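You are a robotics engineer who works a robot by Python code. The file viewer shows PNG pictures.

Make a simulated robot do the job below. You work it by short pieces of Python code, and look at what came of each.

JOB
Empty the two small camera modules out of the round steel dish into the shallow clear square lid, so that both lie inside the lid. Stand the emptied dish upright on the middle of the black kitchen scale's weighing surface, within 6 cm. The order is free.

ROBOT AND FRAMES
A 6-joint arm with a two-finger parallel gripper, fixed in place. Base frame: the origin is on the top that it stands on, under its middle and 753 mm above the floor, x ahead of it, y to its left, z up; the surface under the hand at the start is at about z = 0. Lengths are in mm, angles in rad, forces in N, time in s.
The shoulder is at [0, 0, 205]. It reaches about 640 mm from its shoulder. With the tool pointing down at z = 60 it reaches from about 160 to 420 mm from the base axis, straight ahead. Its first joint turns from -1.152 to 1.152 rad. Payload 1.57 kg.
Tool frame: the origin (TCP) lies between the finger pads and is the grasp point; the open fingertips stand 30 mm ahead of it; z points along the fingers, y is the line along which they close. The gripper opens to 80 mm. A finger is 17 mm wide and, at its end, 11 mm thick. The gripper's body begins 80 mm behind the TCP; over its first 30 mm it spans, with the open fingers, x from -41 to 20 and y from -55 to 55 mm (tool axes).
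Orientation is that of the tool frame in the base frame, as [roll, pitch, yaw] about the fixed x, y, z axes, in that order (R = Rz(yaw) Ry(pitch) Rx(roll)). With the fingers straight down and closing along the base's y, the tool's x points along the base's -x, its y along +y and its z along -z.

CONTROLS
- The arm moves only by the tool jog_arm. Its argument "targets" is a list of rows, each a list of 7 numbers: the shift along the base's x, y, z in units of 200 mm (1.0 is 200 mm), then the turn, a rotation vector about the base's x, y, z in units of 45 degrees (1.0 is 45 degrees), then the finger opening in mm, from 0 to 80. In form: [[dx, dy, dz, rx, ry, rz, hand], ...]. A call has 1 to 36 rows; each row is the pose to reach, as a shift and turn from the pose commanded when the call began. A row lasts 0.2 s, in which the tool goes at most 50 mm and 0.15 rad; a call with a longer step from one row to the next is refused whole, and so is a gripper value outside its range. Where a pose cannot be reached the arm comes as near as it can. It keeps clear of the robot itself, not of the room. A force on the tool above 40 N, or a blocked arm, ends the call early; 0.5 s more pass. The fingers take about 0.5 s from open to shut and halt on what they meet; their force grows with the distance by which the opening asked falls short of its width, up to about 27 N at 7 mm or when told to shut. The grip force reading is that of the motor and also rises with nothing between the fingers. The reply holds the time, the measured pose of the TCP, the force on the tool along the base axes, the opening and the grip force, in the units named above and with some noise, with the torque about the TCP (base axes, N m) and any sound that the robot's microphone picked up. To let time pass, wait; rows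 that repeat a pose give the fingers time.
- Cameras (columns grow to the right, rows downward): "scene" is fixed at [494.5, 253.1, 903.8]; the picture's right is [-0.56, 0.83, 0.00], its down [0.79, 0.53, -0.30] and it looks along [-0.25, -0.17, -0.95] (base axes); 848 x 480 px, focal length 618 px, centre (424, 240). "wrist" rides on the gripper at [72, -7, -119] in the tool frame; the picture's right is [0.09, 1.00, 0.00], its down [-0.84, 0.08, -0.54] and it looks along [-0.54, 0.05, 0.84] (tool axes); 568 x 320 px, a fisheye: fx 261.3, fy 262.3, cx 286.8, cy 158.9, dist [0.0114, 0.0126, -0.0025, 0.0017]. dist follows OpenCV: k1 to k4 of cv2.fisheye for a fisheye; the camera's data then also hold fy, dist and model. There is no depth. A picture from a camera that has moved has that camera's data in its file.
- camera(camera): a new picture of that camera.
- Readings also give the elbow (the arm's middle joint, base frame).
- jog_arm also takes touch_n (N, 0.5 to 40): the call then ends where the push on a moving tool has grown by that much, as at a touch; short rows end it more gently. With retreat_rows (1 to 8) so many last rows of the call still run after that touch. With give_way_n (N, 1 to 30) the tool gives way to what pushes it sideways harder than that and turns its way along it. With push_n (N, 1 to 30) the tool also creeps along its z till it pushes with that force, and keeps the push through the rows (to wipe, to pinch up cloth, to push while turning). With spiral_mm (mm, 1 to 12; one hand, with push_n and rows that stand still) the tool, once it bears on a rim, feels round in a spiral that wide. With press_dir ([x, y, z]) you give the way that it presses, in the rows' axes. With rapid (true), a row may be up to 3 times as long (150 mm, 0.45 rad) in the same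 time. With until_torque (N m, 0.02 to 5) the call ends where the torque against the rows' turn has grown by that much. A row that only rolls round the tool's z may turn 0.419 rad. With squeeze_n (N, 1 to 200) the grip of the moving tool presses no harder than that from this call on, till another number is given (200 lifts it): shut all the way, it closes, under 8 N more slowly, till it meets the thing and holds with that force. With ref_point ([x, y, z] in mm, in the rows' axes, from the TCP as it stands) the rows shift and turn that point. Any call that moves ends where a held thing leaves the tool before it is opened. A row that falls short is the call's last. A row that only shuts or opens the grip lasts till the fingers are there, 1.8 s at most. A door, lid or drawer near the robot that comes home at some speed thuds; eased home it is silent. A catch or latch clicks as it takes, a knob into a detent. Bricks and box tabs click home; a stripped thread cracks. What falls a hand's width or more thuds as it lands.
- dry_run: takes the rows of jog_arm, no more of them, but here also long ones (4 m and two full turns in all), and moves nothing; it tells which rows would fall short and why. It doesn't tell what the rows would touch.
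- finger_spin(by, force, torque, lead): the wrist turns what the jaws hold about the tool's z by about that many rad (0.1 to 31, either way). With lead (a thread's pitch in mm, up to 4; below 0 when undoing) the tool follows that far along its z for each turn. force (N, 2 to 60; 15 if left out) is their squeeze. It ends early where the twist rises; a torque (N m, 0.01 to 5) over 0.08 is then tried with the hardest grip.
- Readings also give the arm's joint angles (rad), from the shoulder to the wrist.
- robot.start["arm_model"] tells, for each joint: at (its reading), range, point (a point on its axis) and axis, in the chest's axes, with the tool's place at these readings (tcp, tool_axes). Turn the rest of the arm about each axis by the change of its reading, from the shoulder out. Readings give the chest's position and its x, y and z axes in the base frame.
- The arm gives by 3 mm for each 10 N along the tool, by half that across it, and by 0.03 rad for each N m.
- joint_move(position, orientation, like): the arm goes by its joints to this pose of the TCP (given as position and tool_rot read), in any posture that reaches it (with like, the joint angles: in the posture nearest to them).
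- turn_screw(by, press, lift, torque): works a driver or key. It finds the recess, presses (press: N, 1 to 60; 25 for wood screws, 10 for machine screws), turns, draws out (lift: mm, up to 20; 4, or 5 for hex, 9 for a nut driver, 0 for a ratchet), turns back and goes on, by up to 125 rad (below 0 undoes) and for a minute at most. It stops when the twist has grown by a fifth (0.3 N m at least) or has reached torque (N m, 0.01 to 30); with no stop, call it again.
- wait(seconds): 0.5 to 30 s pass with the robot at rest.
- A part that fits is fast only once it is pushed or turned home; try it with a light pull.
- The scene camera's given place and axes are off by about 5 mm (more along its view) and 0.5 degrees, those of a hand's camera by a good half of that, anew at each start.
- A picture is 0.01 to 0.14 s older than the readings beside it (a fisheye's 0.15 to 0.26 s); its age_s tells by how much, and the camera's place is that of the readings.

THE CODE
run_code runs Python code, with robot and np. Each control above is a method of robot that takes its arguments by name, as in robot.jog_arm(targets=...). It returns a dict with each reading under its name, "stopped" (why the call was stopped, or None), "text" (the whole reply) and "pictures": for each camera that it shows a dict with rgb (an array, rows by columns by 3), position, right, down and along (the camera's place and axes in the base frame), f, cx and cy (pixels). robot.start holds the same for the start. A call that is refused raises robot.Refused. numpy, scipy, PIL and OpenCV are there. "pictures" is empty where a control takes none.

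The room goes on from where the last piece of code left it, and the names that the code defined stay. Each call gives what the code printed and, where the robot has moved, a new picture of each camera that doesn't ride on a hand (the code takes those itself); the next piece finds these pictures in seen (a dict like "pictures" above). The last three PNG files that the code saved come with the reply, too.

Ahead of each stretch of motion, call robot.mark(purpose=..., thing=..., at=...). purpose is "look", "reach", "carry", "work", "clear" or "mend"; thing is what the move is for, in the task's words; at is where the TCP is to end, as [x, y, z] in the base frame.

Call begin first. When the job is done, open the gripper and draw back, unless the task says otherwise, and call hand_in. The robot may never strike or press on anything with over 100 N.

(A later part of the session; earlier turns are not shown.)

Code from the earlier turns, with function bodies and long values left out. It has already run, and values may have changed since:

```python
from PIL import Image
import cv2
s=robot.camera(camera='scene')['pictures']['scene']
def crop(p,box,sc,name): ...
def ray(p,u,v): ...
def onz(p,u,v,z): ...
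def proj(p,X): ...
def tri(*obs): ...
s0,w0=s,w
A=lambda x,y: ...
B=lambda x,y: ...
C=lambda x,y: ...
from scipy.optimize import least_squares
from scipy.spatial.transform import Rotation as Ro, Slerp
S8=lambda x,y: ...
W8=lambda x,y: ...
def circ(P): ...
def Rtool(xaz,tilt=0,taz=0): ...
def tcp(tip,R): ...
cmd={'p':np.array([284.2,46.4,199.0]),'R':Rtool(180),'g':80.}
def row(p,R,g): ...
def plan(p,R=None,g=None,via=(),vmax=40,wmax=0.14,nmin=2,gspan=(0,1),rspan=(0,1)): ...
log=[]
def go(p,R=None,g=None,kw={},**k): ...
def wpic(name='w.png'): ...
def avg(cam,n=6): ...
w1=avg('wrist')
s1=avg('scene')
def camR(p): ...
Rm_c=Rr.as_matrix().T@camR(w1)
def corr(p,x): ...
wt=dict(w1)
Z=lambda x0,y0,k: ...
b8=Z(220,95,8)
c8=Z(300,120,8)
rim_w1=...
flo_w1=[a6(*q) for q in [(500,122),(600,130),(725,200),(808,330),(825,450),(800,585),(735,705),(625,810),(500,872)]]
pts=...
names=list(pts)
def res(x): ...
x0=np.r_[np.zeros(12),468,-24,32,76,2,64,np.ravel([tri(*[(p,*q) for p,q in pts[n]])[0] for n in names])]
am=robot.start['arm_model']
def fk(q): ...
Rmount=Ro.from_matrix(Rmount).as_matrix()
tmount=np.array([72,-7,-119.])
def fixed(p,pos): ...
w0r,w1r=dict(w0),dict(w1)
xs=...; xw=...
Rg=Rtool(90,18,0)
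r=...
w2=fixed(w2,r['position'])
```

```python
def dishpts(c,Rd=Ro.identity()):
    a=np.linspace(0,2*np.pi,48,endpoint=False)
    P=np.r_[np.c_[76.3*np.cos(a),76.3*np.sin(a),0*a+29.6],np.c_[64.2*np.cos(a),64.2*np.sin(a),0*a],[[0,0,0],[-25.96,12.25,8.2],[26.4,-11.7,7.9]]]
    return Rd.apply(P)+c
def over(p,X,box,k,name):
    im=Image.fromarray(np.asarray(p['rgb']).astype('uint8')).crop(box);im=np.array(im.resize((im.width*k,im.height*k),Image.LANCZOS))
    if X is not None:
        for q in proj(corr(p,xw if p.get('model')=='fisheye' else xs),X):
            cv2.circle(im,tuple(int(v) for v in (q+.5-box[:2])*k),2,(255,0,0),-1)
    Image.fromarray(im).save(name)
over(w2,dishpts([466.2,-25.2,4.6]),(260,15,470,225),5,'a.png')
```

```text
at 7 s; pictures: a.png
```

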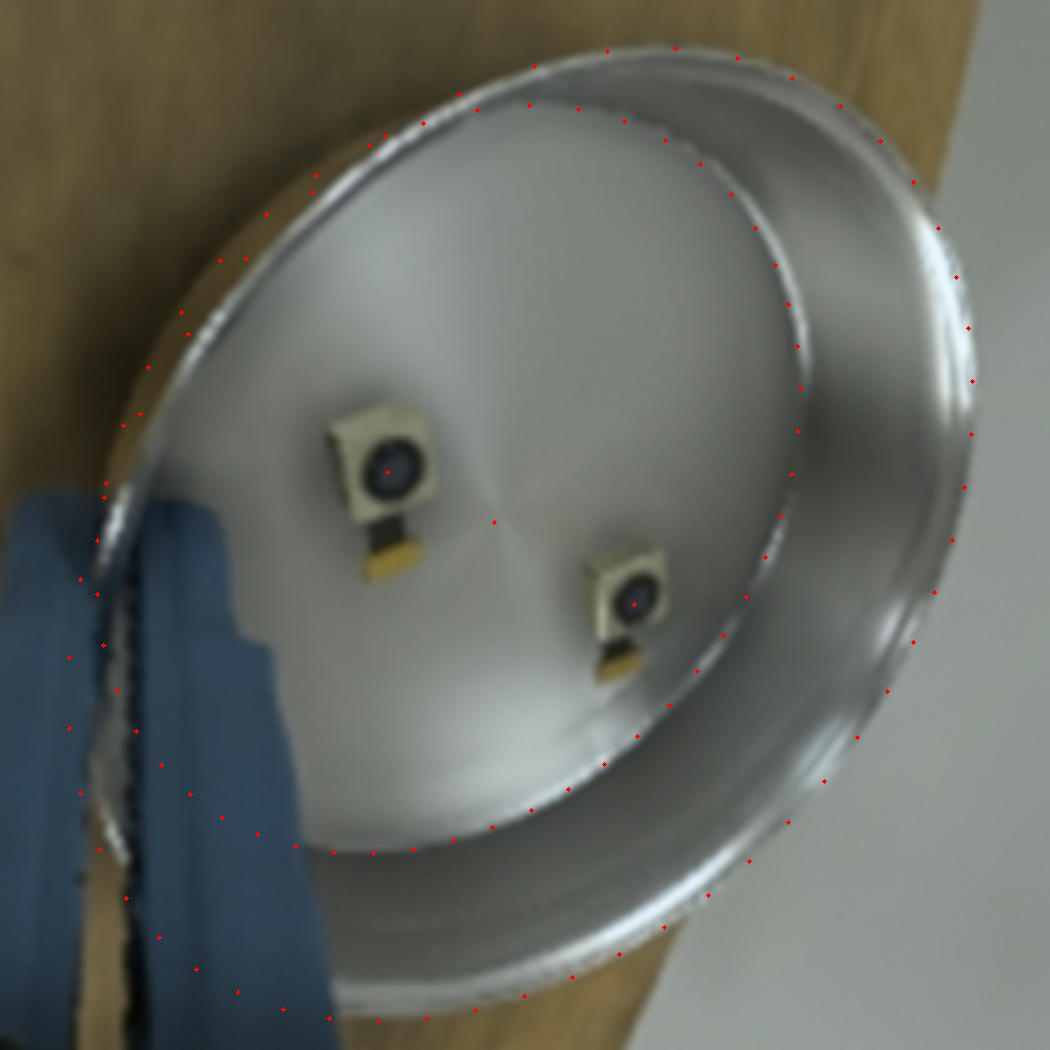

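```python
sc=corr(s,xs)
corn=np.array([onz(sc,*B(*q),18) for q in [(405,70),(810,305),(515,835),(100,560)]]);print(corn,corn.mean(0))
lidc=np.array([onz(sc,*A(*q),6) for q in [(745,325),(1020,415),(928,710),(643,610)]]);print(lidc,lidc.mean(0))
Rp=Rtool(190,18,100)
dc=corn.mean(0)[:2]+[9,0]
pp=np.r_[dc-75*np.array([np.cos(np.radians(100)),np.sin(np.radians(100))]),40.5+18];print(pp)
robot.mark(purpose='carry',thing='round steel dish',at=list(pp))
r=go(cmd['p']+[-3,8,45],via=[cmd['p']+[0,0,25]],vmax=15)
w3=fixed(avg('wrist'),r['position'])
over(w3,dishpts(np.array([467,-24.5,4.6])+w3['tcp']-w2['tcp']),(260,15,470,225),5,'a.png')
```

```text
[[157.78 270.14  18.  ]
 [153.8  437.69  18.  ]
 [374.68 438.34  18.  ]
 [374.99 271.04  18.  ]] [265.31 354.3   18.  ]
[[394.15 113.13   6.  ]
 [365.74 215.1    6.  ]
 [470.24 244.27   6.  ]
 [497.99 141.22   6.  ]] [432.03 178.43   6.  ]
[287.34 280.44  58.5 ]
clock: 8.5
position: [388.1, -16.9, 85.2]
tool_rot: [2.827, 0.003, 1.574]
wrist_force: [-0.7, 0.2, -0.7]
ft_torque: [-0.02, 0.01, 0.0]
finger_gap: 14.9
gripper_force: 0.5
joint angles: [-0.075, 0.599, 0.0, 1.585, -0.04, 0.646, 1.672]
elbow: [147.3, 12.3, 376.8]
joints allow a turn about the tool's z of: [1.222, -4.538]
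chest position: [-0.1, 0.0, 204.7]
chest axes: [[1.0, 0.0, 0.0], [0.0, 1.0, 0.0], [0.0, 0.0, 1.0]]
aim [388.23 -17.    85.53] rot err [-0.17 -0.03  0.18]
at 9 s; pictures: scene, a.png
```

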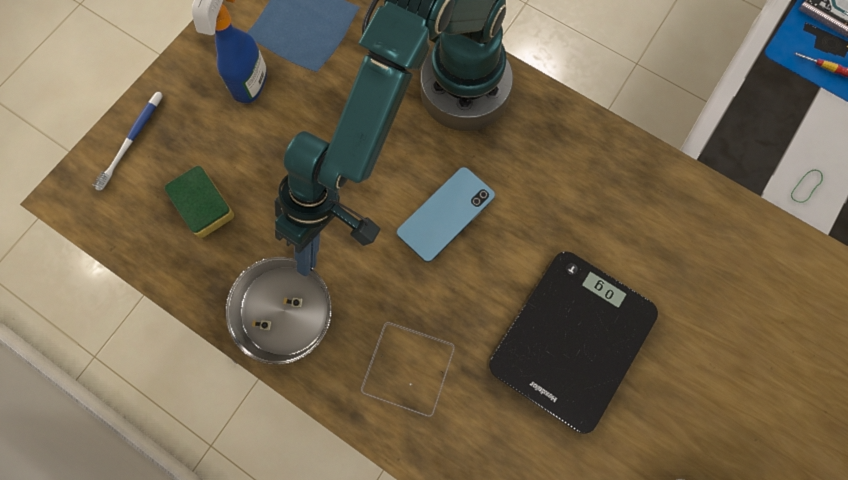

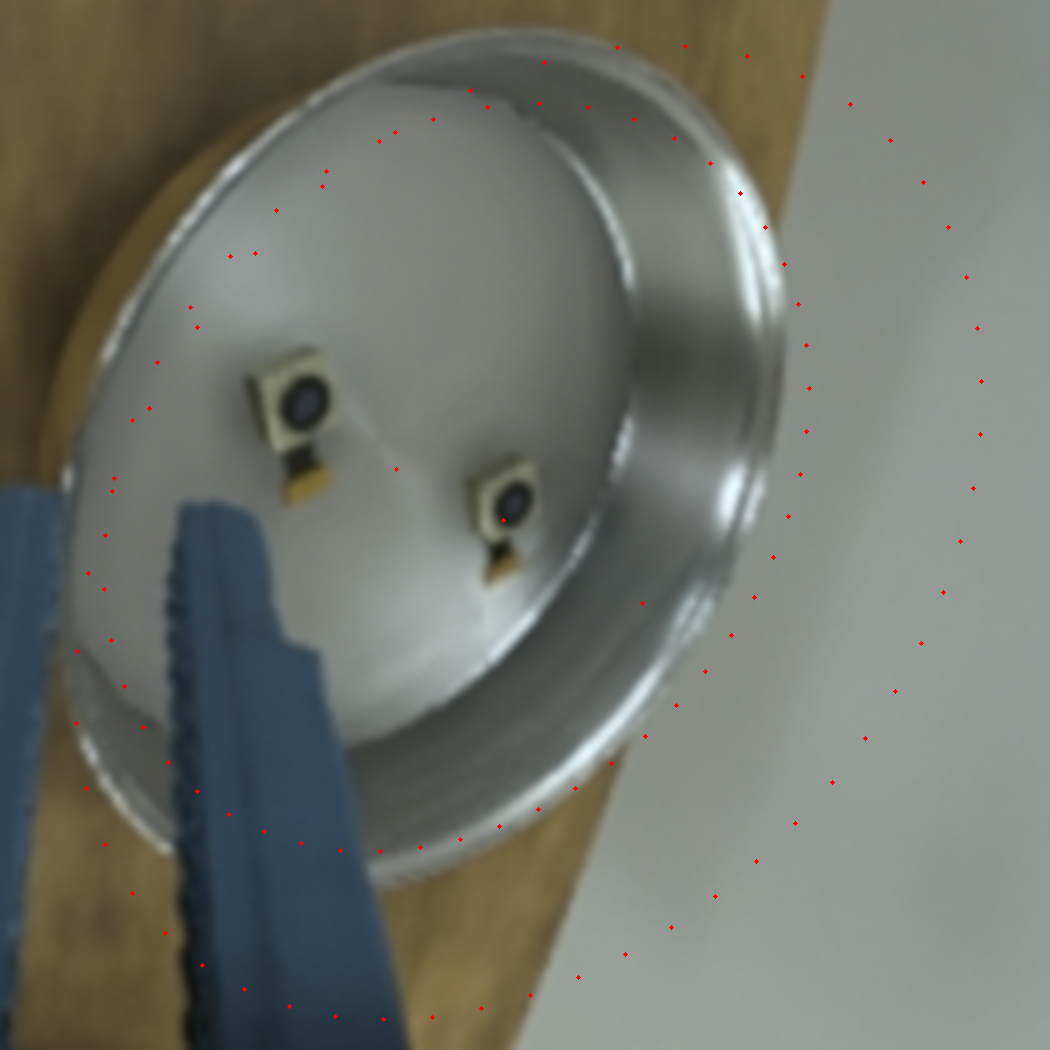

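```python
print(cmd['g'],cmd['p'],r['stopped'],[ (l['clock'],l['stopped']) for l in log])
print(plan(cmd['p']+[0,0,10])[0])
s3=avg('scene');crop(s3,(215,230,345,375),7,'b.png');crop(w3,(0,0,568,320),2,'w.png')
a5=Z(260,15,5)
rim3=[a5(*q) for q in [(520,27),(620,45),(700,110),(760,205),(786,340),(765,490),(712,615),(625,755),(500,848),(400,886),(160,855),(80,755),(58,650),(62,475),(103,350),(170,235),(240,155),(330,82),(420,43)]]
flo3=[a5(*q) for q in [(420,85),(520,108),(590,185),(630,275),(622,445),(580,545),(510,645),(440,707),(370,738)]]
def fitdish(p,rim,flo,c0):
    pc=corr(p,xw)
    def rs(x):
        n=Ro.from_rotvec([x[3],x[4],0]).apply([0,0,1]);o=[]
        for Q,h,rad in[(rim,29.6,76.3),(flo,0,64.2)]:
            c=x[:3]+n*h
            for q in Q:
                a,d=ray(pc,*q);X=a+d*((c-a)@n)/(d@n);o.append(np.linalg.norm(X-c)-rad)
        return o
    f=least_squares(rs,[*c0,0,0]);print(f.x[:3],np.degrees(f.x[3:]),f.fun.std());return f.x
x3=fitdish(w3,rim3,flo3,[467,-24,10])
```

```text
0 [388.23 -17.    85.53] None [(3.6, None), (6.5, None), (7.1, None), (8.5, None)]
[[np.float64(0.0), np.float64(0.0), np.float64(0.025), np.float64(0.0), np.float64(0.0), np.float64(0.0), 0.0], [np.float64(0.0), np.float64(0.0), np.float64(0.05), np.float64(0.0), np.float64(0.0), np.float64(0.0), 0.0]]
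[460.32 -20.7   12.17] [-2.29  9.04] 0.8500669404801611
at 9 s; pictures: b.png, w.png
```

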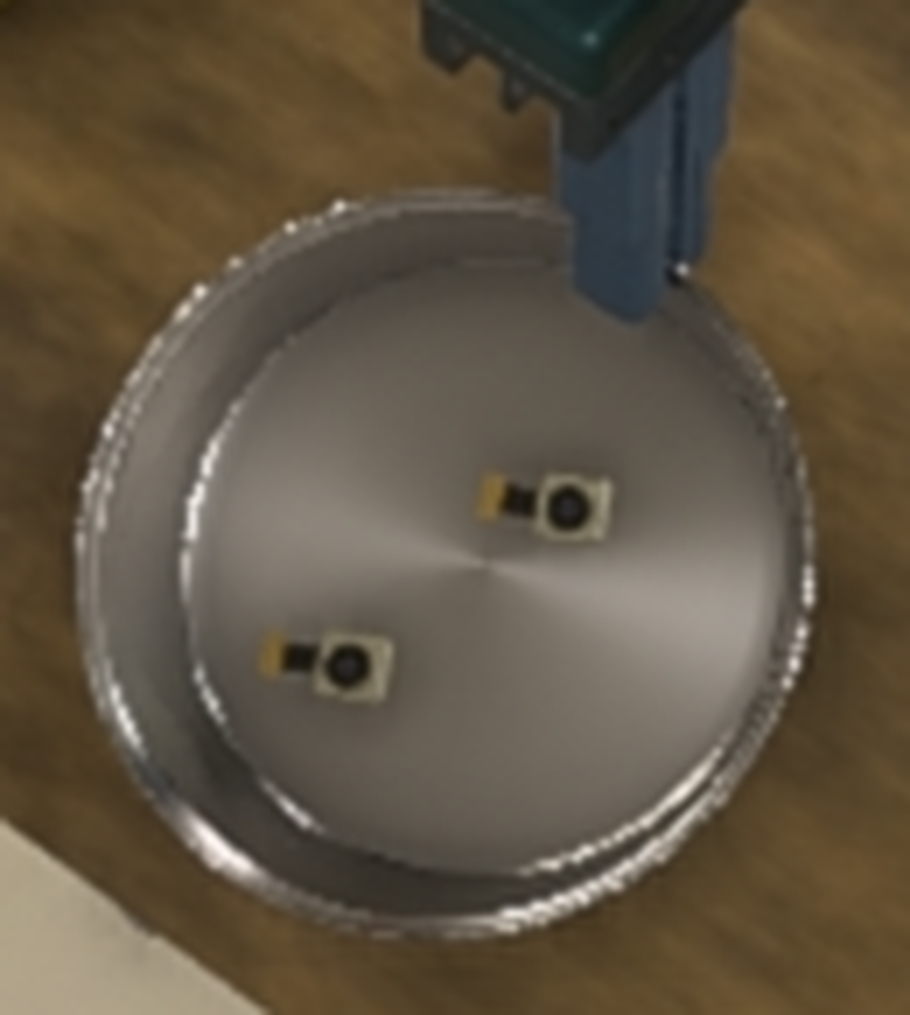

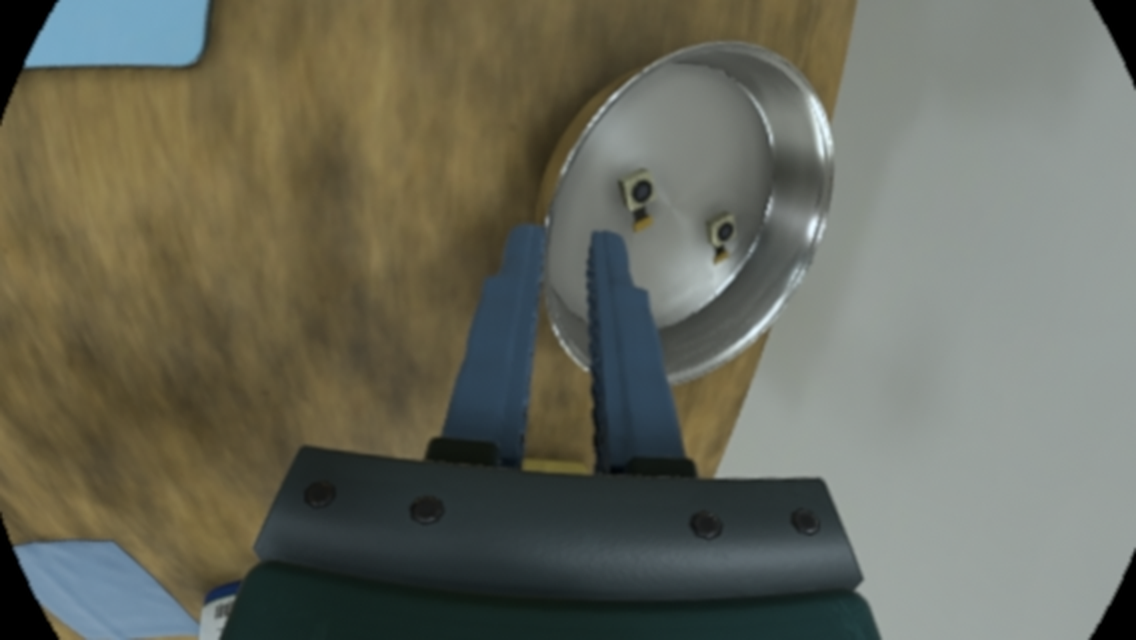

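```python
print(onz(corr(s3,xs),*Z(215,230,7)(484,565),13))
tg=np.array([383.5,-19.5,39.5])
robot.mark(purpose='mend',thing='round steel dish',at=list(tg))
r=go(tg,g=15,via=[[380,-17.5,62]],vmax=6,kw=dict(touch_n=5))
w4=fixed(avg('wrist'),r['position'])
over(w4,dishpts(np.array([459.5,-20.7,4.6])),(260,15,470,225),5,'a.png')
```

```text
[465.3  -19.39  13.  ]
clock: 10.3
position: [383.4, -17.5, 72.9]
tool_rot: [2.83, 0.001, 1.573]
wrist_force: [-1.6, -0.9, 2.3]
ft_torque: [0.04, 0.03, 0.01]
finger_gap: 7.6
gripper_force: 0.1
joint angles: [-0.072, 0.613, 0.0, 1.63, -0.038, 0.588, 1.669]
elbow: [148.0, 10.4, 378.9]
joints allow a turn about the tool's z of: [1.222, -4.712]
chest position: [-0.1, 0.0, 204.7]
chest axes: [[1.0, 0.0, 0.0], [0.0, 1.0, 0.0], [0.0, 0.0, 1.0]]
stopped in row 5: the force on the tool changed by as much as was asked; the commanded pose now lies on the row's line, as far along as the tool got
aim [383.5 -19.5  39.5] rot err [-0.06  0.15  0.13]
at 10 s; pictures: scene, a.png
```

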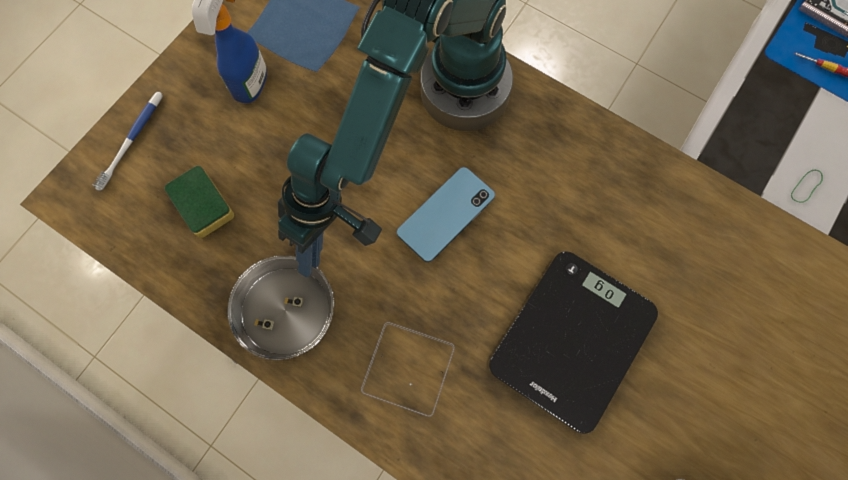

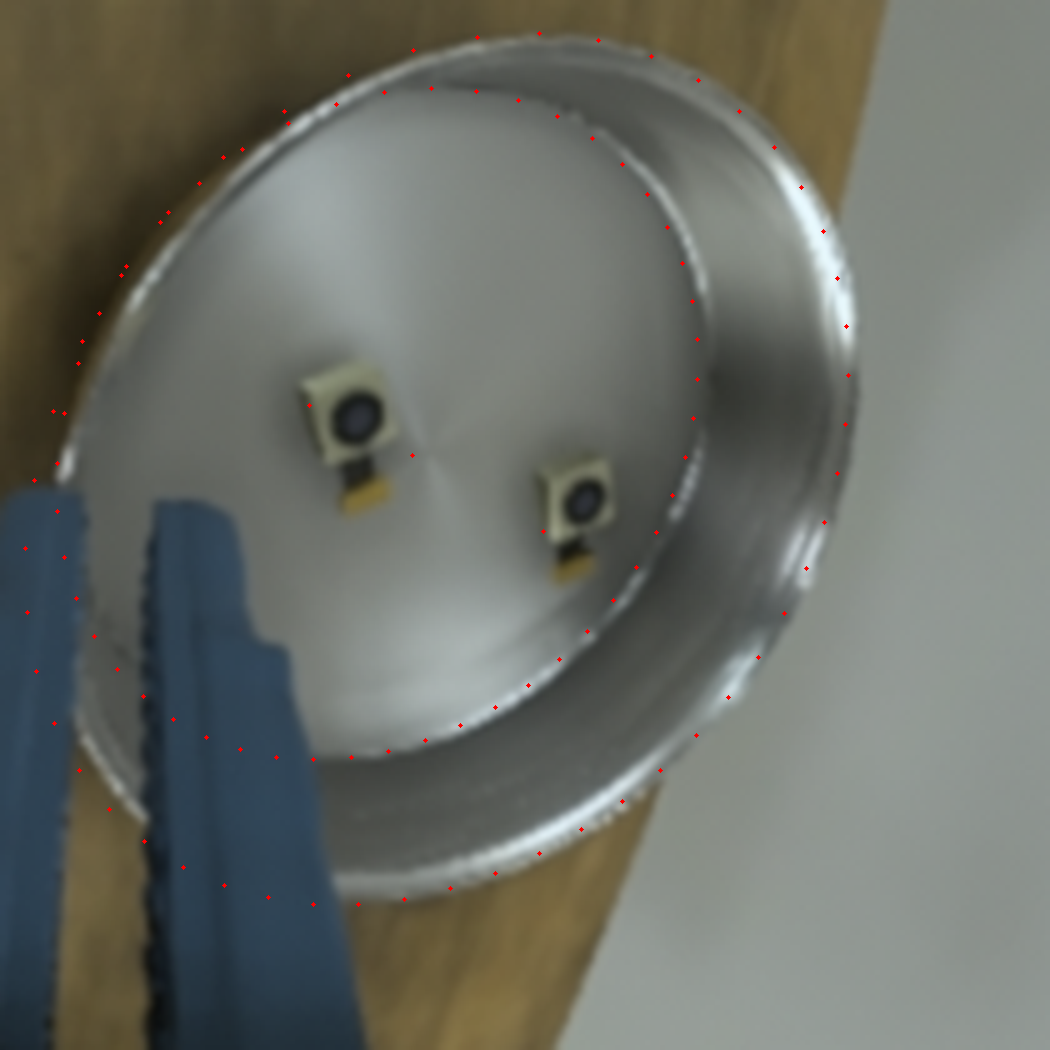

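```python
rim4=[a5(*q) for q in [(545,36),(650,53),(740,105),(815,195),(857,320),(850,480),(812,578),(752,680),(660,778),(560,842),(470,885),(370,899),(140,818),(80,742),(60,465),(128,300),(215,190),(310,110),(420,58)]]
flo4=[a5(*q) for q in [(470,90),(570,115),(650,185),(703,285),(698,460),(678,515),(625,603),(540,670),(430,735),(340,760)]]
x4=fitdish(w4,rim4,flo4,[460,-20,5])
rim2=[a5(*q) for q in [(660,46),(770,65),(860,118),(945,230),(978,370),(962,520),(915,640),(850,745),(720,880),(600,968),(480,1008),(380,1019),(100,545),(190,340),(335,180),(440,105),(550,60)]]
flo2=[a5(*q) for q in [(540,102),(660,130),(750,210),(803,330),(782,520),(712,655),(620,755),(500,826),(370,852)]]
x2=fitdish(w2,rim2,flo2,[460,-20,5]);x1=fitdish(w1,rim_w1,flo_w1,[460,-20,5])
r=robot.wait(seconds=0.5);print(r['text'])
s4=avg('scene');crop(s4,(215,230,345,375),7,'b.png')
```

```text
[462.38 -20.44   4.65] [ 0.74 -0.31] 0.7136498675194544
[466.87 -24.57   4.92] [0.1  0.38] 0.5857912182325452
[468.06 -25.57   5.34] [0.33 0.13] 0.475150617600577
clock: 10.8
position: [383.4, -17.5, 72.9]
tool_rot: [2.831, 0.001, 1.573]
wrist_force: [-0.6, -0.9, 2.1]
mean force: [-0.98, -0.17, 2.53]
ft_torque: [-0.02, 0.03, 0.0]
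finger_gap: 7.6
gripper_force: 0.1
joint angles: [-0.072, 0.614, 0.0, 1.628, -0.04, 0.588, 1.669]
elbow: [148.0, 10.4, 378.9]
chest position: [-0.1, 0.0, 204.7]
chest axes: [[1.0, 0.0, 0.0], [0.0, 1.0, 0.0], [0.0, 0.0, 1.0]]
at 11 s; pictures: scene, b.png
```

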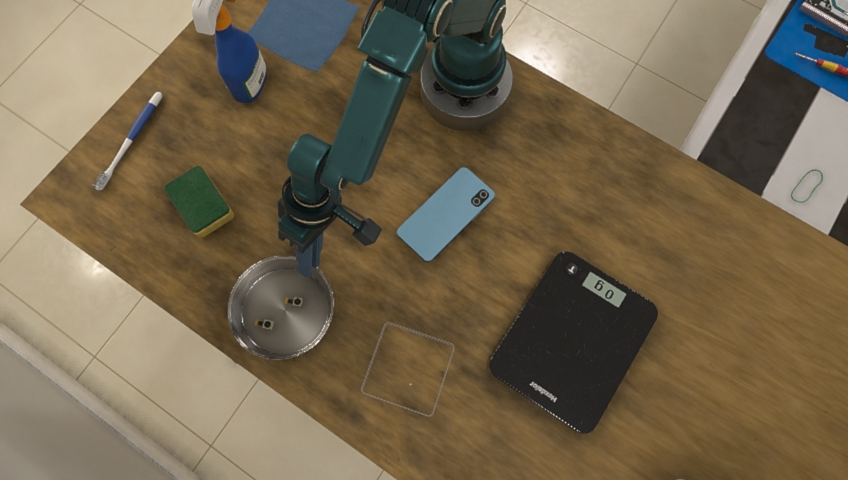

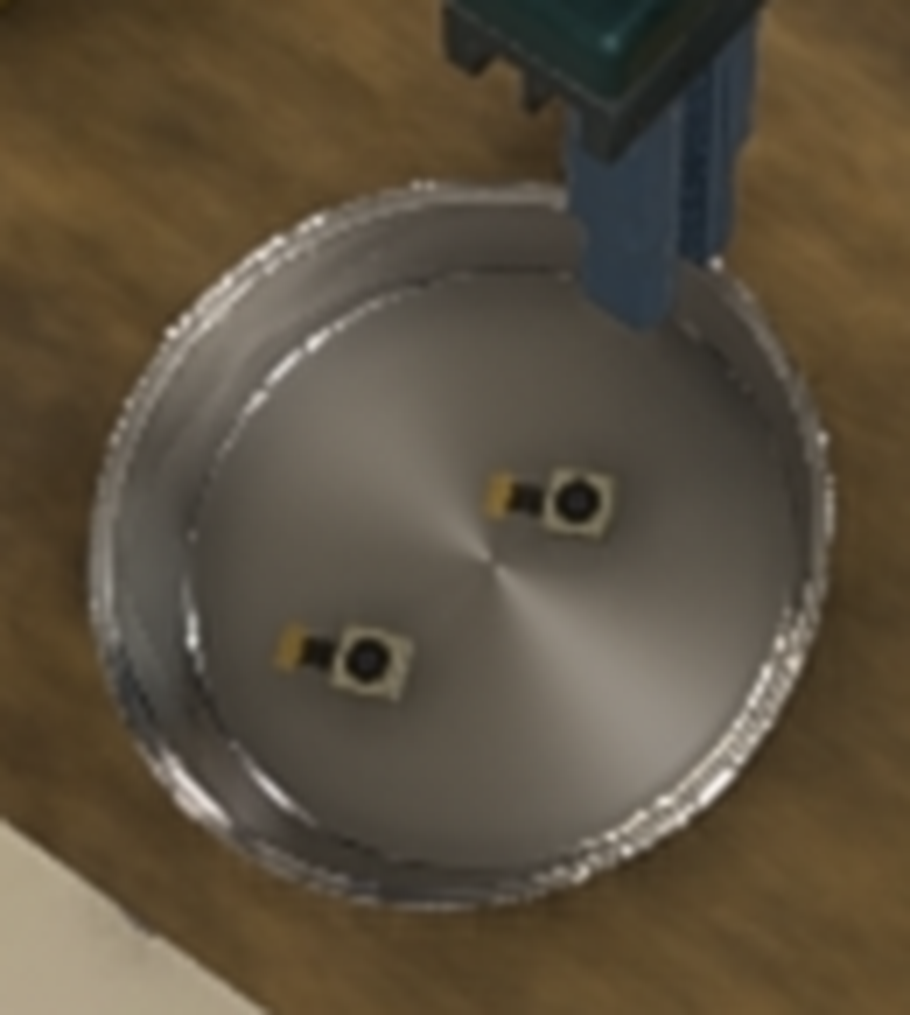

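```python
tg=np.array([386.8,-20.4,41.5])
robot.mark(purpose='mend',thing='round steel dish',at=list(tg))
cmd['R']=Rg;cmd['g']=22
r=go(cmd['p']+[-4,-1,2],g=22,nmin=2)
r=go(tg,g=22,vmax=12,kw=dict(touch_n=6))
if not r['stopped']:
    r=go(cmd['p'],g=0,nmin=1)
w5=fixed(avg('wrist'),r['position'])
over(w5,dishpts(np.array([462.4,-20.4,4.8])),(260,15,470,225),5,'a.png')
```

```text
clock: 11.5
position: [379.4, -17.3, 72.3]
tool_rot: [2.831, 0.003, 1.573]
wrist_force: [-0.5, 0.8, 0.1]
ft_torque: [0.01, 0.0, -0.01]
finger_gap: 21.6
gripper_force: 0.0
joint angles: [-0.07, 0.597, 0.0, 1.658, -0.038, 0.578, 1.667]
elbow: [145.5, 11.8, 378.1]
joints allow a turn about the tool's z of: [1.222, -4.712]
chest position: [-0.1, 0.0, 204.7]
chest axes: [[1.0, 0.0, 0.0], [0.0, 1.0, 0.0], [0.0, 0.0, 1.0]]
aim [379.4 -18.5  74.9] rot err [-0.17  0.2   0.13]
clock: 13.2
position: [388.2, -22.0, 40.3]
tool_rot: [2.831, 0.001, 1.573]
wrist_force: [0.2, 0.8, 0.1]
ft_torque: [0.0, 0.02, 0.03]
finger_gap: 21.6
gripper_force: 0.1
joint angles: [-0.058, 0.71, 0.0, 1.635, -0.038, 0.485, 1.656]
elbow: [165.3, 8.3, 359.8]
joints allow a turn about the tool's z of: [1.222, -4.712]
chest position: [-0.1, 0.0, 204.7]
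chest axes: [[1.0, 0.0, 0.0], [0.0, 1.0, 0.0], [0.0, 0.0, 1.0]]
aim [386.8 -20.4  41.5] rot err [-0.06  0.2   0.13]
clock: 13.8
position: [388.5, -21.5, 41.4]
tool_rot: [2.826, 0.004, 1.573]
wrist_force: [0.8, 0.2, 1.9]
mean force: [0.47, 0.25, 1.6]
ft_torque: [0.06, -0.11, -0.04]
finger_gap: 3.6
gripper_force: 27.0
joint angles: [-0.058, 0.707, 0.0, 1.639, -0.038, 0.48, 1.658]
elbow: [165.3, 8.3, 359.8]
joints allow a turn about the tool's z of: [1.222, -4.712]
chest position: [-0.1, 0.0, 204.7]
chest axes: [[1.0, 0.0, 0.0], [0.0, 1.0, 0.0], [0.0, 0.0, 1.0]]
aim [386.8 -20.4  41.5] rot err [-0.23 -0.08  0.13]
at 14 s; pictures: scene, a.png
```

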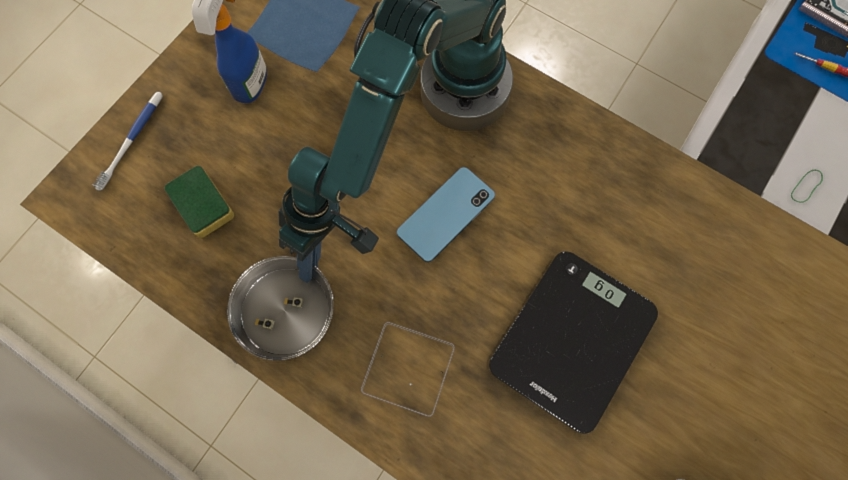

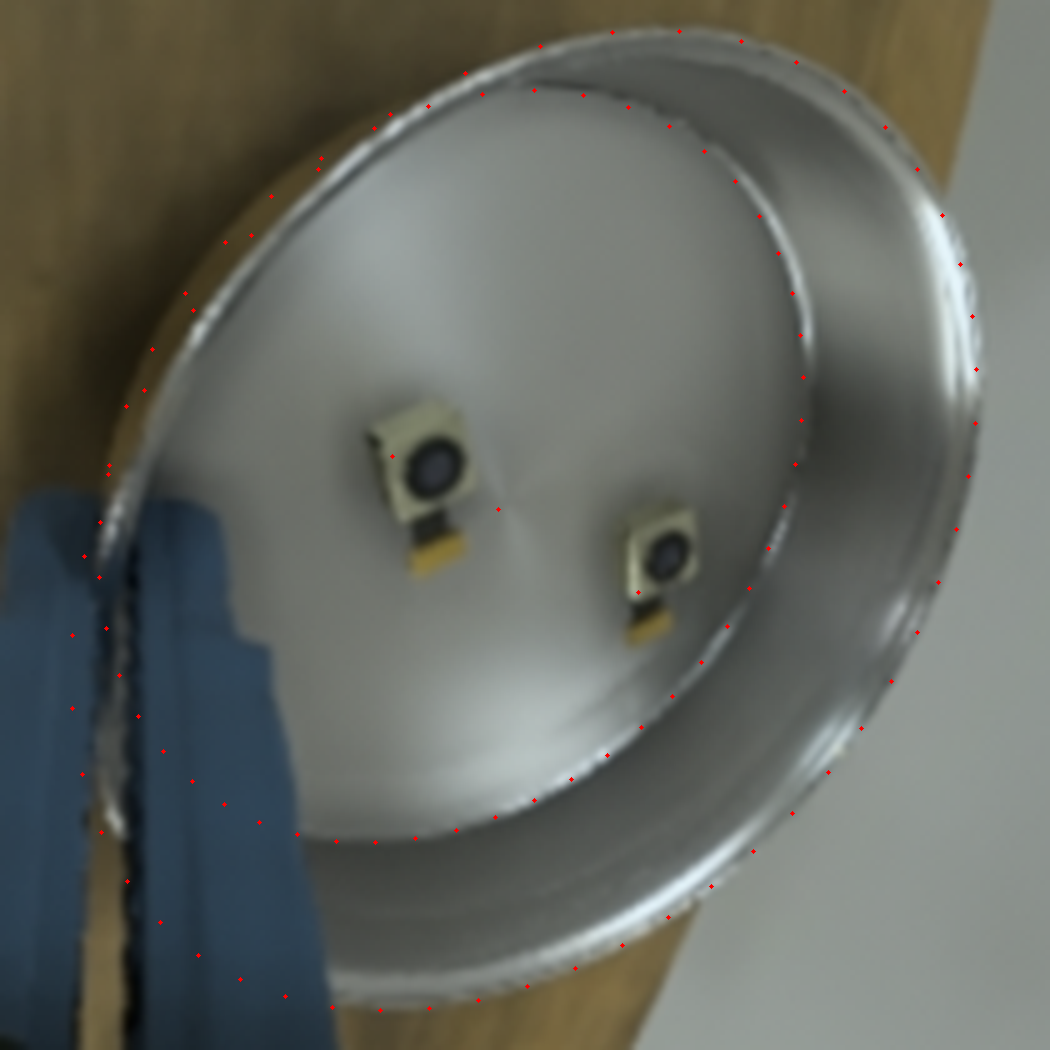

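```python
robot.mark(purpose='carry',thing='round steel dish',at=list(pp))
rows,_,_=plan(cmd['p']+[-1,2,22],vmax=8);print(np.array(rows))
r=go(cmd['p']+[-1,2,22],g=0,vmax=8)
w6=fixed(avg('wrist'),r['position'])
over(w6,dishpts(np.array([463,-20.2,4.8])+w6['tcp']-w5['tcp']),(260,15,470,225),5,'a.png')
```

```text
[[-0.    0.    0.02  0.    0.    0.    0.  ]
 [-0.    0.01  0.06  0.    0.    0.    0.  ]
 [-0.    0.01  0.09  0.    0.    0.    0.  ]
 [-0.01  0.01  0.11  0.    0.    0.    0.  ]]
clock: 15.2
position: [386.5, -18.6, 62.6]
tool_rot: [2.826, 0.002, 1.573]
wrist_force: [0.5, -0.7, -3.4]
ft_torque: [-0.01, 0.22, -0.02]
finger_gap: 3.6
gripper_force: 27.4
joint angles: [-0.068, 0.641, 0.0, 1.639, -0.037, 0.546, 1.663]
elbow: [153.6, 10.3, 374.3]
joints allow a turn about the tool's z of: [1.222, -4.712]
chest position: [-0.1, 0.0, 204.7]
chest axes: [[1.0, 0.0, 0.0], [0.0, 1.0, 0.0], [0.0, 0.0, 1.0]]
aim [385.8 -18.4  63.5] rot err [-0.11 -0.08  0.13]
at 15 s; pictures: scene, a.png
```

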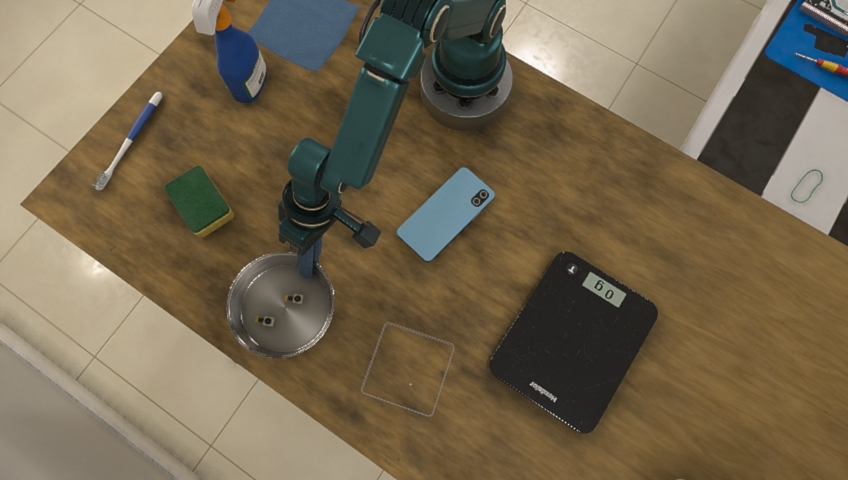

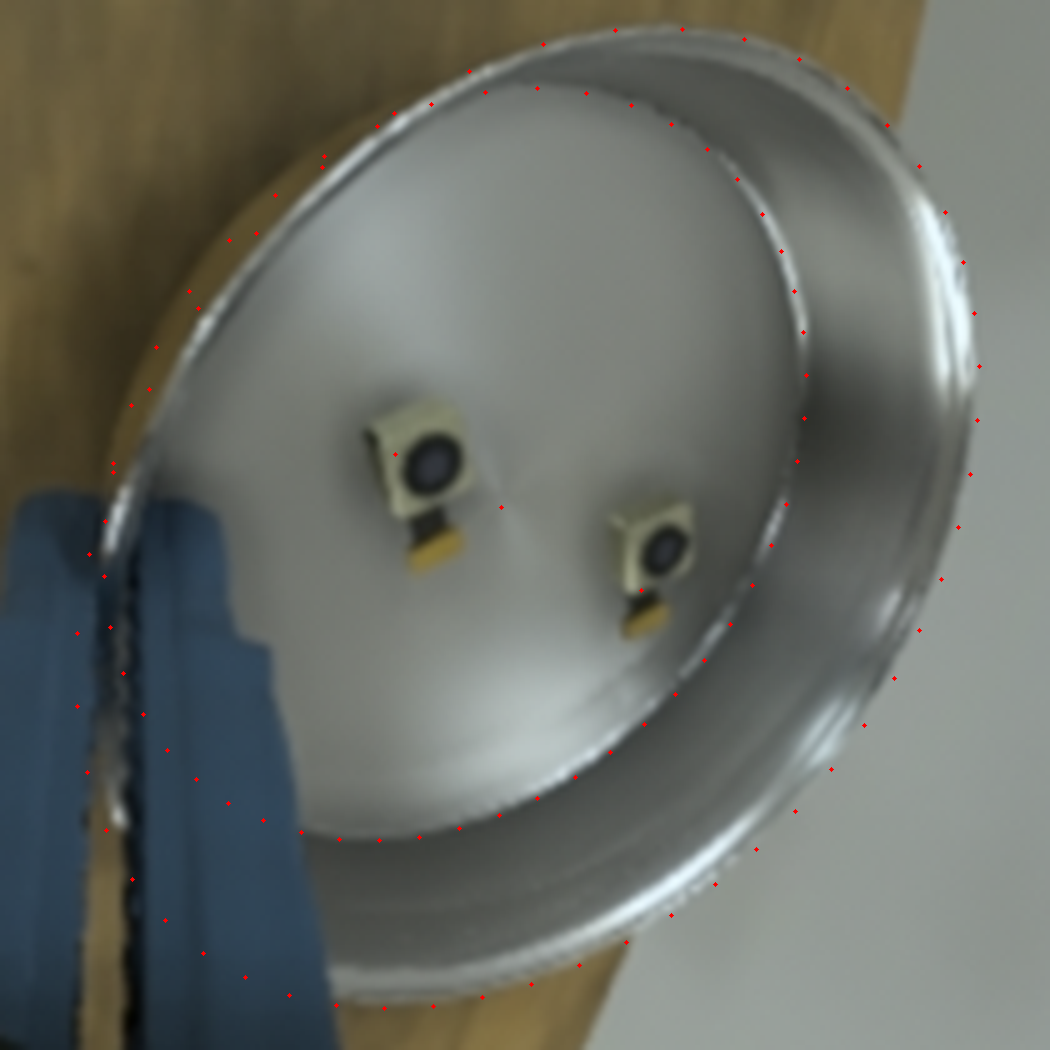

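```python
Rp=Rtool(194,18.7,104);ud=np.array([np.cos(np.radians(104)),np.sin(np.radians(104))])
pp=np.r_[dc-75*ud,41.5+18]
robot.mark(purpose='carry',thing='round steel dish',at=list(pp))
r=go([*pp[:2],84],Rp,g=0,via=[[380,15,110],[325,240,100]],vmax=24,wmax=0.11)
w7=fixed(avg('wrist'),r['position']);crop(w7,(0,0,568,320),2,'w.png')
```

```text
clock: 19.9
position: [294.0, 281.0, 82.5]
tool_rot: [2.816, 0.003, -2.896]
wrist_force: [-0.4, 0.3, -2.8]
ft_torque: [-0.21, -0.08, 0.02]
finger_gap: 3.6
gripper_force: 27.3
joint angles: [-0.709, 0.862, 0.0, 1.021, 0.321, 1.126, 0.344]
elbow: [143.7, 122.7, 333.3]
joints allow a turn about the tool's z of: [2.618, -3.316]
chest position: [-0.1, 0.0, 204.7]
chest axes: [[1.0, 0.0, 0.0], [0.0, 1.0, 0.0], [0.0, 0.0, 1.0]]
aim [292.46 281.53  84.  ] rot err [-0.   -0.18  0.07]
at 20 s; pictures: scene, w.png
```

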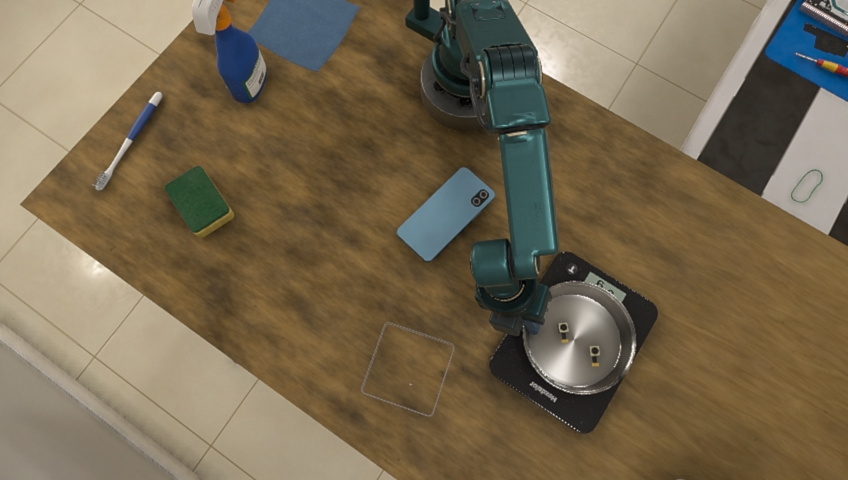

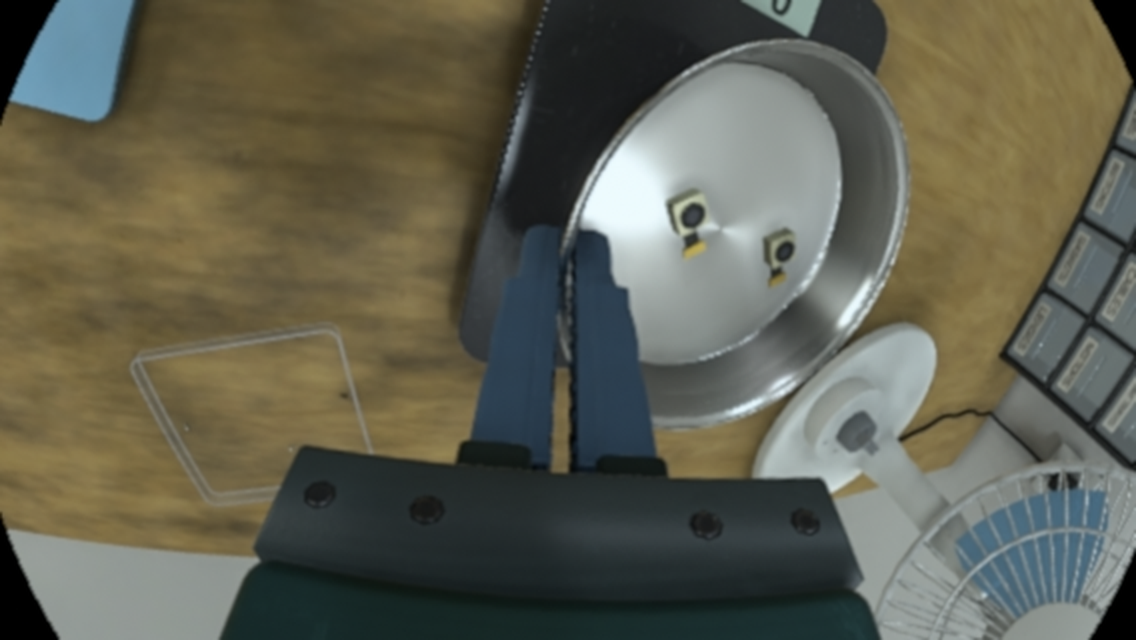

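```python
r=go([*pp[:2],50],g=0,vmax=3,kw=dict(touch_n=2.5))
w8=fixed(avg('wrist'),r['position']);crop(w8,(0,0,568,320),2,'w.png')
s8=avg('scene');crop(s8,(470,240,670,440),4,'b.png')
```

```text
clock: 22.7
position: [293.6, 280.4, 60.1]
tool_rot: [2.814, 0.002, -2.898]
wrist_force: [0.3, -0.9, -1.9]
ft_torque: [-0.11, -0.03, -0.02]
finger_gap: 3.6
gripper_force: 26.8
joint angles: [-0.705, 0.901, 0.0, 1.063, 0.337, 1.051, 0.312]
elbow: [144.8, 126.5, 328.6]
joints allow a turn about the tool's z of: [2.618, -3.316]
chest position: [-0.1, 0.0, 204.7]
chest axes: [[1.0, 0.0, 0.0], [0.0, 1.0, 0.0], [0.0, 0.0, 1.0]]
stopped in row 12: the force on the tool changed by as much as was asked; the commanded pose now lies on the row's line, as far along as the tool got
aim [292.46 281.53  50.  ] rot err [ 0.1  -0.09 -0.04]
at 23 s; pictures: scene, w.png, b.png
```

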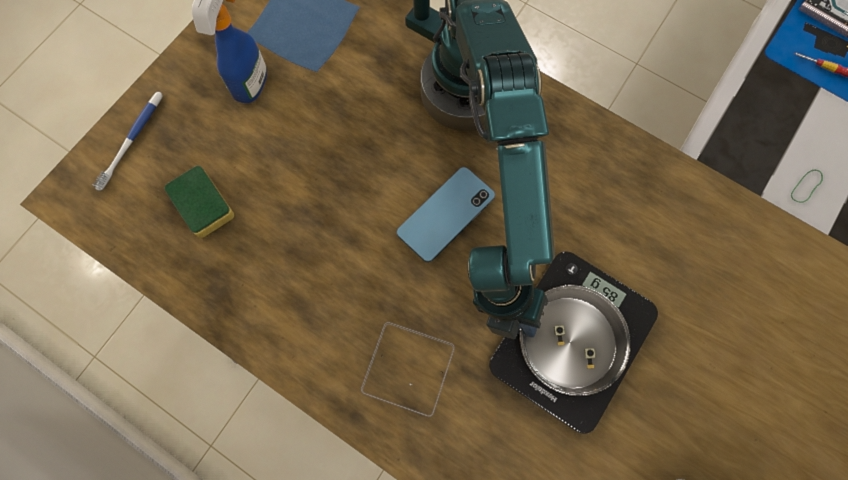

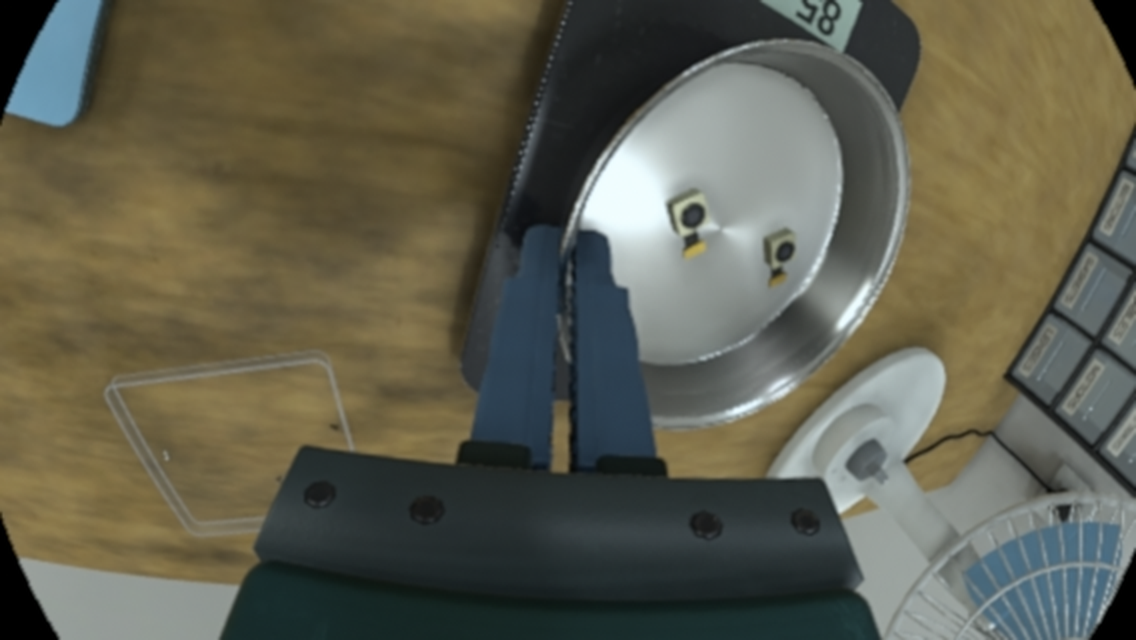

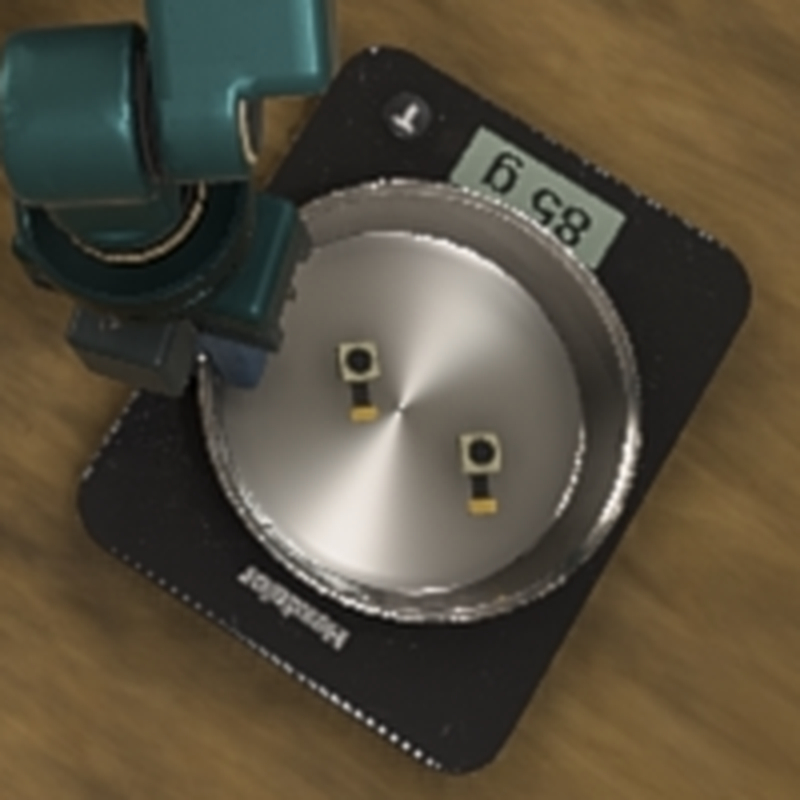

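```python
gx,gy=np.meshgrid(np.arange(100,560,1.),np.arange(-300,620,1.))
def ortho(p,z):
    pc=corr(p,xw if p.get('model')=='fisheye' else xs)
    X=np.c_[gx.ravel(),gy.ravel(),np.full(gx.size,z)];uv=proj(pc,X).reshape(*gx.shape,2).astype('float32')
    im=np.asarray(p['rgb']).astype('float32')
    m=((im[...,0]>im[...,2]*1.3)&(im[...,0]>im[...,1]*1.04)&(im[...,0]>55)).astype('uint8');m=cv2.erode(m,np.ones((5,5),'uint8'))
    g=cv2.remap(np.log(im[...,:2].mean(2)+5),uv[...,0],uv[...,1],cv2.INTER_CUBIC);m=cv2.remap(m,uv[...,0],uv[...,1],cv2.INTER_NEAREST).astype('float32')
    bl=lambda s_:cv2.GaussianBlur(g*m,(0,0),s_)/(cv2.GaussianBlur(m,(0,0),s_)+1e-6)
    return (bl(1.5)-bl(10))*m,m,pc
V=[s1,w0,w1,w2,w3,w4,w6,w7,w8]
def match(V,z=0):
    O=[ortho(p,z) for p in V];T=[];h=22;sr=12
    for i in range(40,gx.shape[0]-40,28):
        for j in range(40,gx.shape[1]-40,28):
            ok=[k for k in range(len(V)) if O[k][1][i-h-3:i+h+4,j-h-3:j+h+4].mean()>.995]
            if len(ok)<2:continue
            k0=ok[0];tr=[(k0,proj(O[k0][2],[gx[i,j],gy[i,j],z])[0])]
            for k in ok[1:]:
                c=cv2.matchTemplate(O[k][0][i-h-sr:i+h+sr+1,j-h-sr:j+h+sr+1],O[k0][0][i-h:i+h+1,j-h:j+h+1],cv2.TM_CCOEFF_NORMED)
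                a,b=np.unravel_index(c.argmax(),c.shape)
                if c.max()<.85 or min(a,b)==0 or max(a,b)==2*sr:continue
                da=.5*(c[a-1,b]-c[a+1,b])/(c[a-1,b]-2*c[a,b]+c[a+1,b]);db=.5*(c[a,b-1]-c[a,b+1])/(c[a,b-1]-2*c[a,b]+c[a,b+1])
                tr.append((k,proj(O[k][2],[gx[i,j]+b+db-sr,gy[i,j]+a+da-sr,z])[0]))
            if len(tr)>1:T.append(tr)
    return T
T=match(V);print(len(T),np.bincount([k for t in T for k,_ in t]))
def ba(V,T):
    ti=np.array([n for n,t in enumerate(T) for _ in t]);vi=np.array([k for t in T for k,_ in t])
    D=np.array([camR(V[k]).T@ray(V[k],*q)[1] for t in T for k,q in t])
    def rs(x):
        P=np.zeros((len(ti),2));pv=x[13:].reshape(-1,6)
        for k,p in enumerate(V):
            pc=corr(p,x[:6] if k==0 else x[6:12]+pv[k-1]);d=D[vi==k]@camR(pc).T;o=pc['position']
            P[vi==k]=(o+d*((x[12]-o[2])/d[:,2])[:,None])[:,:2]
        M=np.stack([np.bincount(ti,P[:,a])/np.bincount(ti) for a in(0,1)],1)
        return np.r_[((P-M[ti])/.5).ravel(),x[:6]/[5,5,10,.5,.5,.5],x[6:12]/[3,3,6,.3,.3,.3],x[12]/3,(pv/[1,1,1,.12,.12,.12]).ravel()]
    f=least_squares(rs,np.r_[xs,xw,0,np.zeros(6*(len(V)-1))],loss='soft_l1')
    print(f.x[:6],f.x[6:12],f.x[12],f.fun[:2*len(ti)].std());print(f.x[13:].reshape(-1,6));print(np.sqrt(np.diag(np.linalg.inv(f.jac.T@f.jac)))[:13]);return f.x
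xb=ba(V,T)
# fingertip corner in the tool frame
pc=corr(wt,xb[6:12])
obs=[(-17,b8(297,133)),(17,b8(729,174)),(-39.9,C(445,221)),(39.9,c8(358,8)),(-7.45,a5(60,489)),(7.45,a5(181,503)),(-3.8,a5(82,491)),(3.8,a5(156,500))]
f=least_squares(lambda x:np.concatenate([proj(pc,[x[0],y+x[1]+np.sign(y)*x[3],x[2]])[0]-q for y,q in obs]),[8.5,0,30,0]);print(f.x,f.fun)
```

```text
101 [58 58 44 32 47 43 41 20 22]
[-2.02 -3.37 -2.07  0.23  0.01 -0.08] [ 2.96  1.13 -8.51 -0.19  0.03  0.11] -2.8683750605943894 0.27873755756795354
[[ 0.2  -0.16  0.32 -0.09  0.03 -0.04]
 [-0.32 -0.3  -0.26  0.02  0.04 -0.15]
 [-0.5   0.77 -0.67  0.01  0.   -0.04]
 [-0.42  0.01  0.44  0.1   0.07  0.21]
 [ 0.46 -0.16  0.55  0.07  0.09  0.02]
 [ 1.17 -0.11 -0.23 -0.01 -0.46 -0.26]
 [ 0.3  -0.32 -0.91 -0.37 -0.75  0.97]
 [-0.3   0.6   0.41 -0.01  0.04  0.06]]
[2.73 2.84 3.8  0.17 0.16 0.2  0.93 1.6  2.51 0.11 0.14 0.18 3.54]
[ 8.59 -0.25 30.59  0.78] [-0.25  0.64 -0.08 -0.08  0.03 -0.38 -0.02 -0.97 -0.54  0.53  0.4  -0.23
  0.64  0.56 -0.16 -0.1 ]
at 23 s; pictures: none, as the robot has not moved
```

```python
V=[s1,w0,w1,w2,w3,w4,w8];xs,xw=xb[:6],xb[6:12];T=match(V,-1);xb=ba(V,T);xs,xw=xb[:6],xb[6:12]
cw=lambda p:corr(p,xw);cs=lambda p:corr(p,xs)
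crop(w8,(320,80,420,160),10,'a.png');crop(s8,(540,310,610,380),12,'b.png')
b4=Z(470,240,4)
print('m1',tri((cs(s8),*b4(358,360)),(cw(w8),*C(693,216))),'m2',tri((cs(s8),*b4(481,452)),(cw(w8),*C(785,251))))
print('t1',tri((cs(s8),*b4(363,413)),(cw(w8),*C(695,250))),'t2',tri((cs(s8),*b4(482,506)),(cw(w8),*C(778,280))))
print('floor',tri((cs(s8),*b4(402,408)),(cw(w8),*C(720,231))))
for n in names:print(n,tri(*[((cw if p.get('model') else cs)(p),*q) for p,q in pts[n]]))
print('lid',tri((cs(s),*A(748,331)),(cw(w8),*C(110,387))),tri((cs(s),*A(1013,420)),(cw(w8),*C(324,360))),tri((cs(s),*A(650,607)),(cw(w8),*C(192,533))))
```

```text
[-1.54 -4.88 -1.42  0.17 -0.03 -0.08] [ 2.39  1.39 -8.45 -0.15  0.11  0.08] -2.6577686757760928 0.261238913671911
[[ 0.25 -0.31  0.12 -0.08 -0.    0.  ]
 [-0.02 -0.29 -0.32  0.02 -0.02 -0.19]
 [-0.28  0.8  -0.86 -0.03 -0.03 -0.06]
 [-0.16  0.02  0.29  0.07  0.03  0.18]
 [ 0.73 -0.16  0.4   0.04  0.05 -0.01]
 [-0.17  0.23  0.06 -0.05  0.    0.11]]
[2.59 2.75 3.88 0.16 0.15 0.21 0.94 1.6  2.52 0.1  0.14 0.18 3.48]
m1 (array([267.6, 328.2,  36. ]), [0.1, 0.1]) m2 (array([271.3, 380.2,  35.2]), [0.1, 0.1])
t1 (array([281.5, 339.6,  30.7]), [0.1, 0.1]) t2 (array([286.2, 390.4,  30.1]), [0.1, 0.1])
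floor (array([272.1, 350.1,  27.8]), [0.6, 0.6])
m1 (array([439.9, -11.4,  17.8]), [0.2, 0.4, 0.6])
m2 (array([491.8, -34.8,  17.7]), [0.1, 0.4, 0.5])
t1 (array([446.2, -28.3,  12.2]), [0.2, 0.5, 0.6])
t2 (array([498. , -51.8,  11.7]), [0.1, 0.3, 0.4])
T (array([173.6, 299.4,  16.5]), [0.1, 0.1])
d1 (array([161.5, 324.5,  15.4]), [0.1, 0.1])
d2 (array([161. , 385.9,  14.7]), [1.0, 1.0])
d3 (array([185.8, 385.6,  16.2]), [0.2, 0.2])
d4 (array([186. , 324. ,  16.1]), [0.2, 0.2])
l1 (array([391.6, 115.5,   3.3]), [0.1, 0.1])
l2 (array([364.8, 214.2,   6. ]), [0.1, 0.1])
l3 (array([492.1, 142.7,   1.9]), [0.3, 0.3])
lid (array([391.9, 116. ,   3.1]), [0.7, 0.7]) (array([364.6, 214.7,   4. ]), [0.7, 0.7]) (array([491.8, 142.3,   5. ]), [1.1, 1.1])
at 23 s; pictures: a.png, b.png
```

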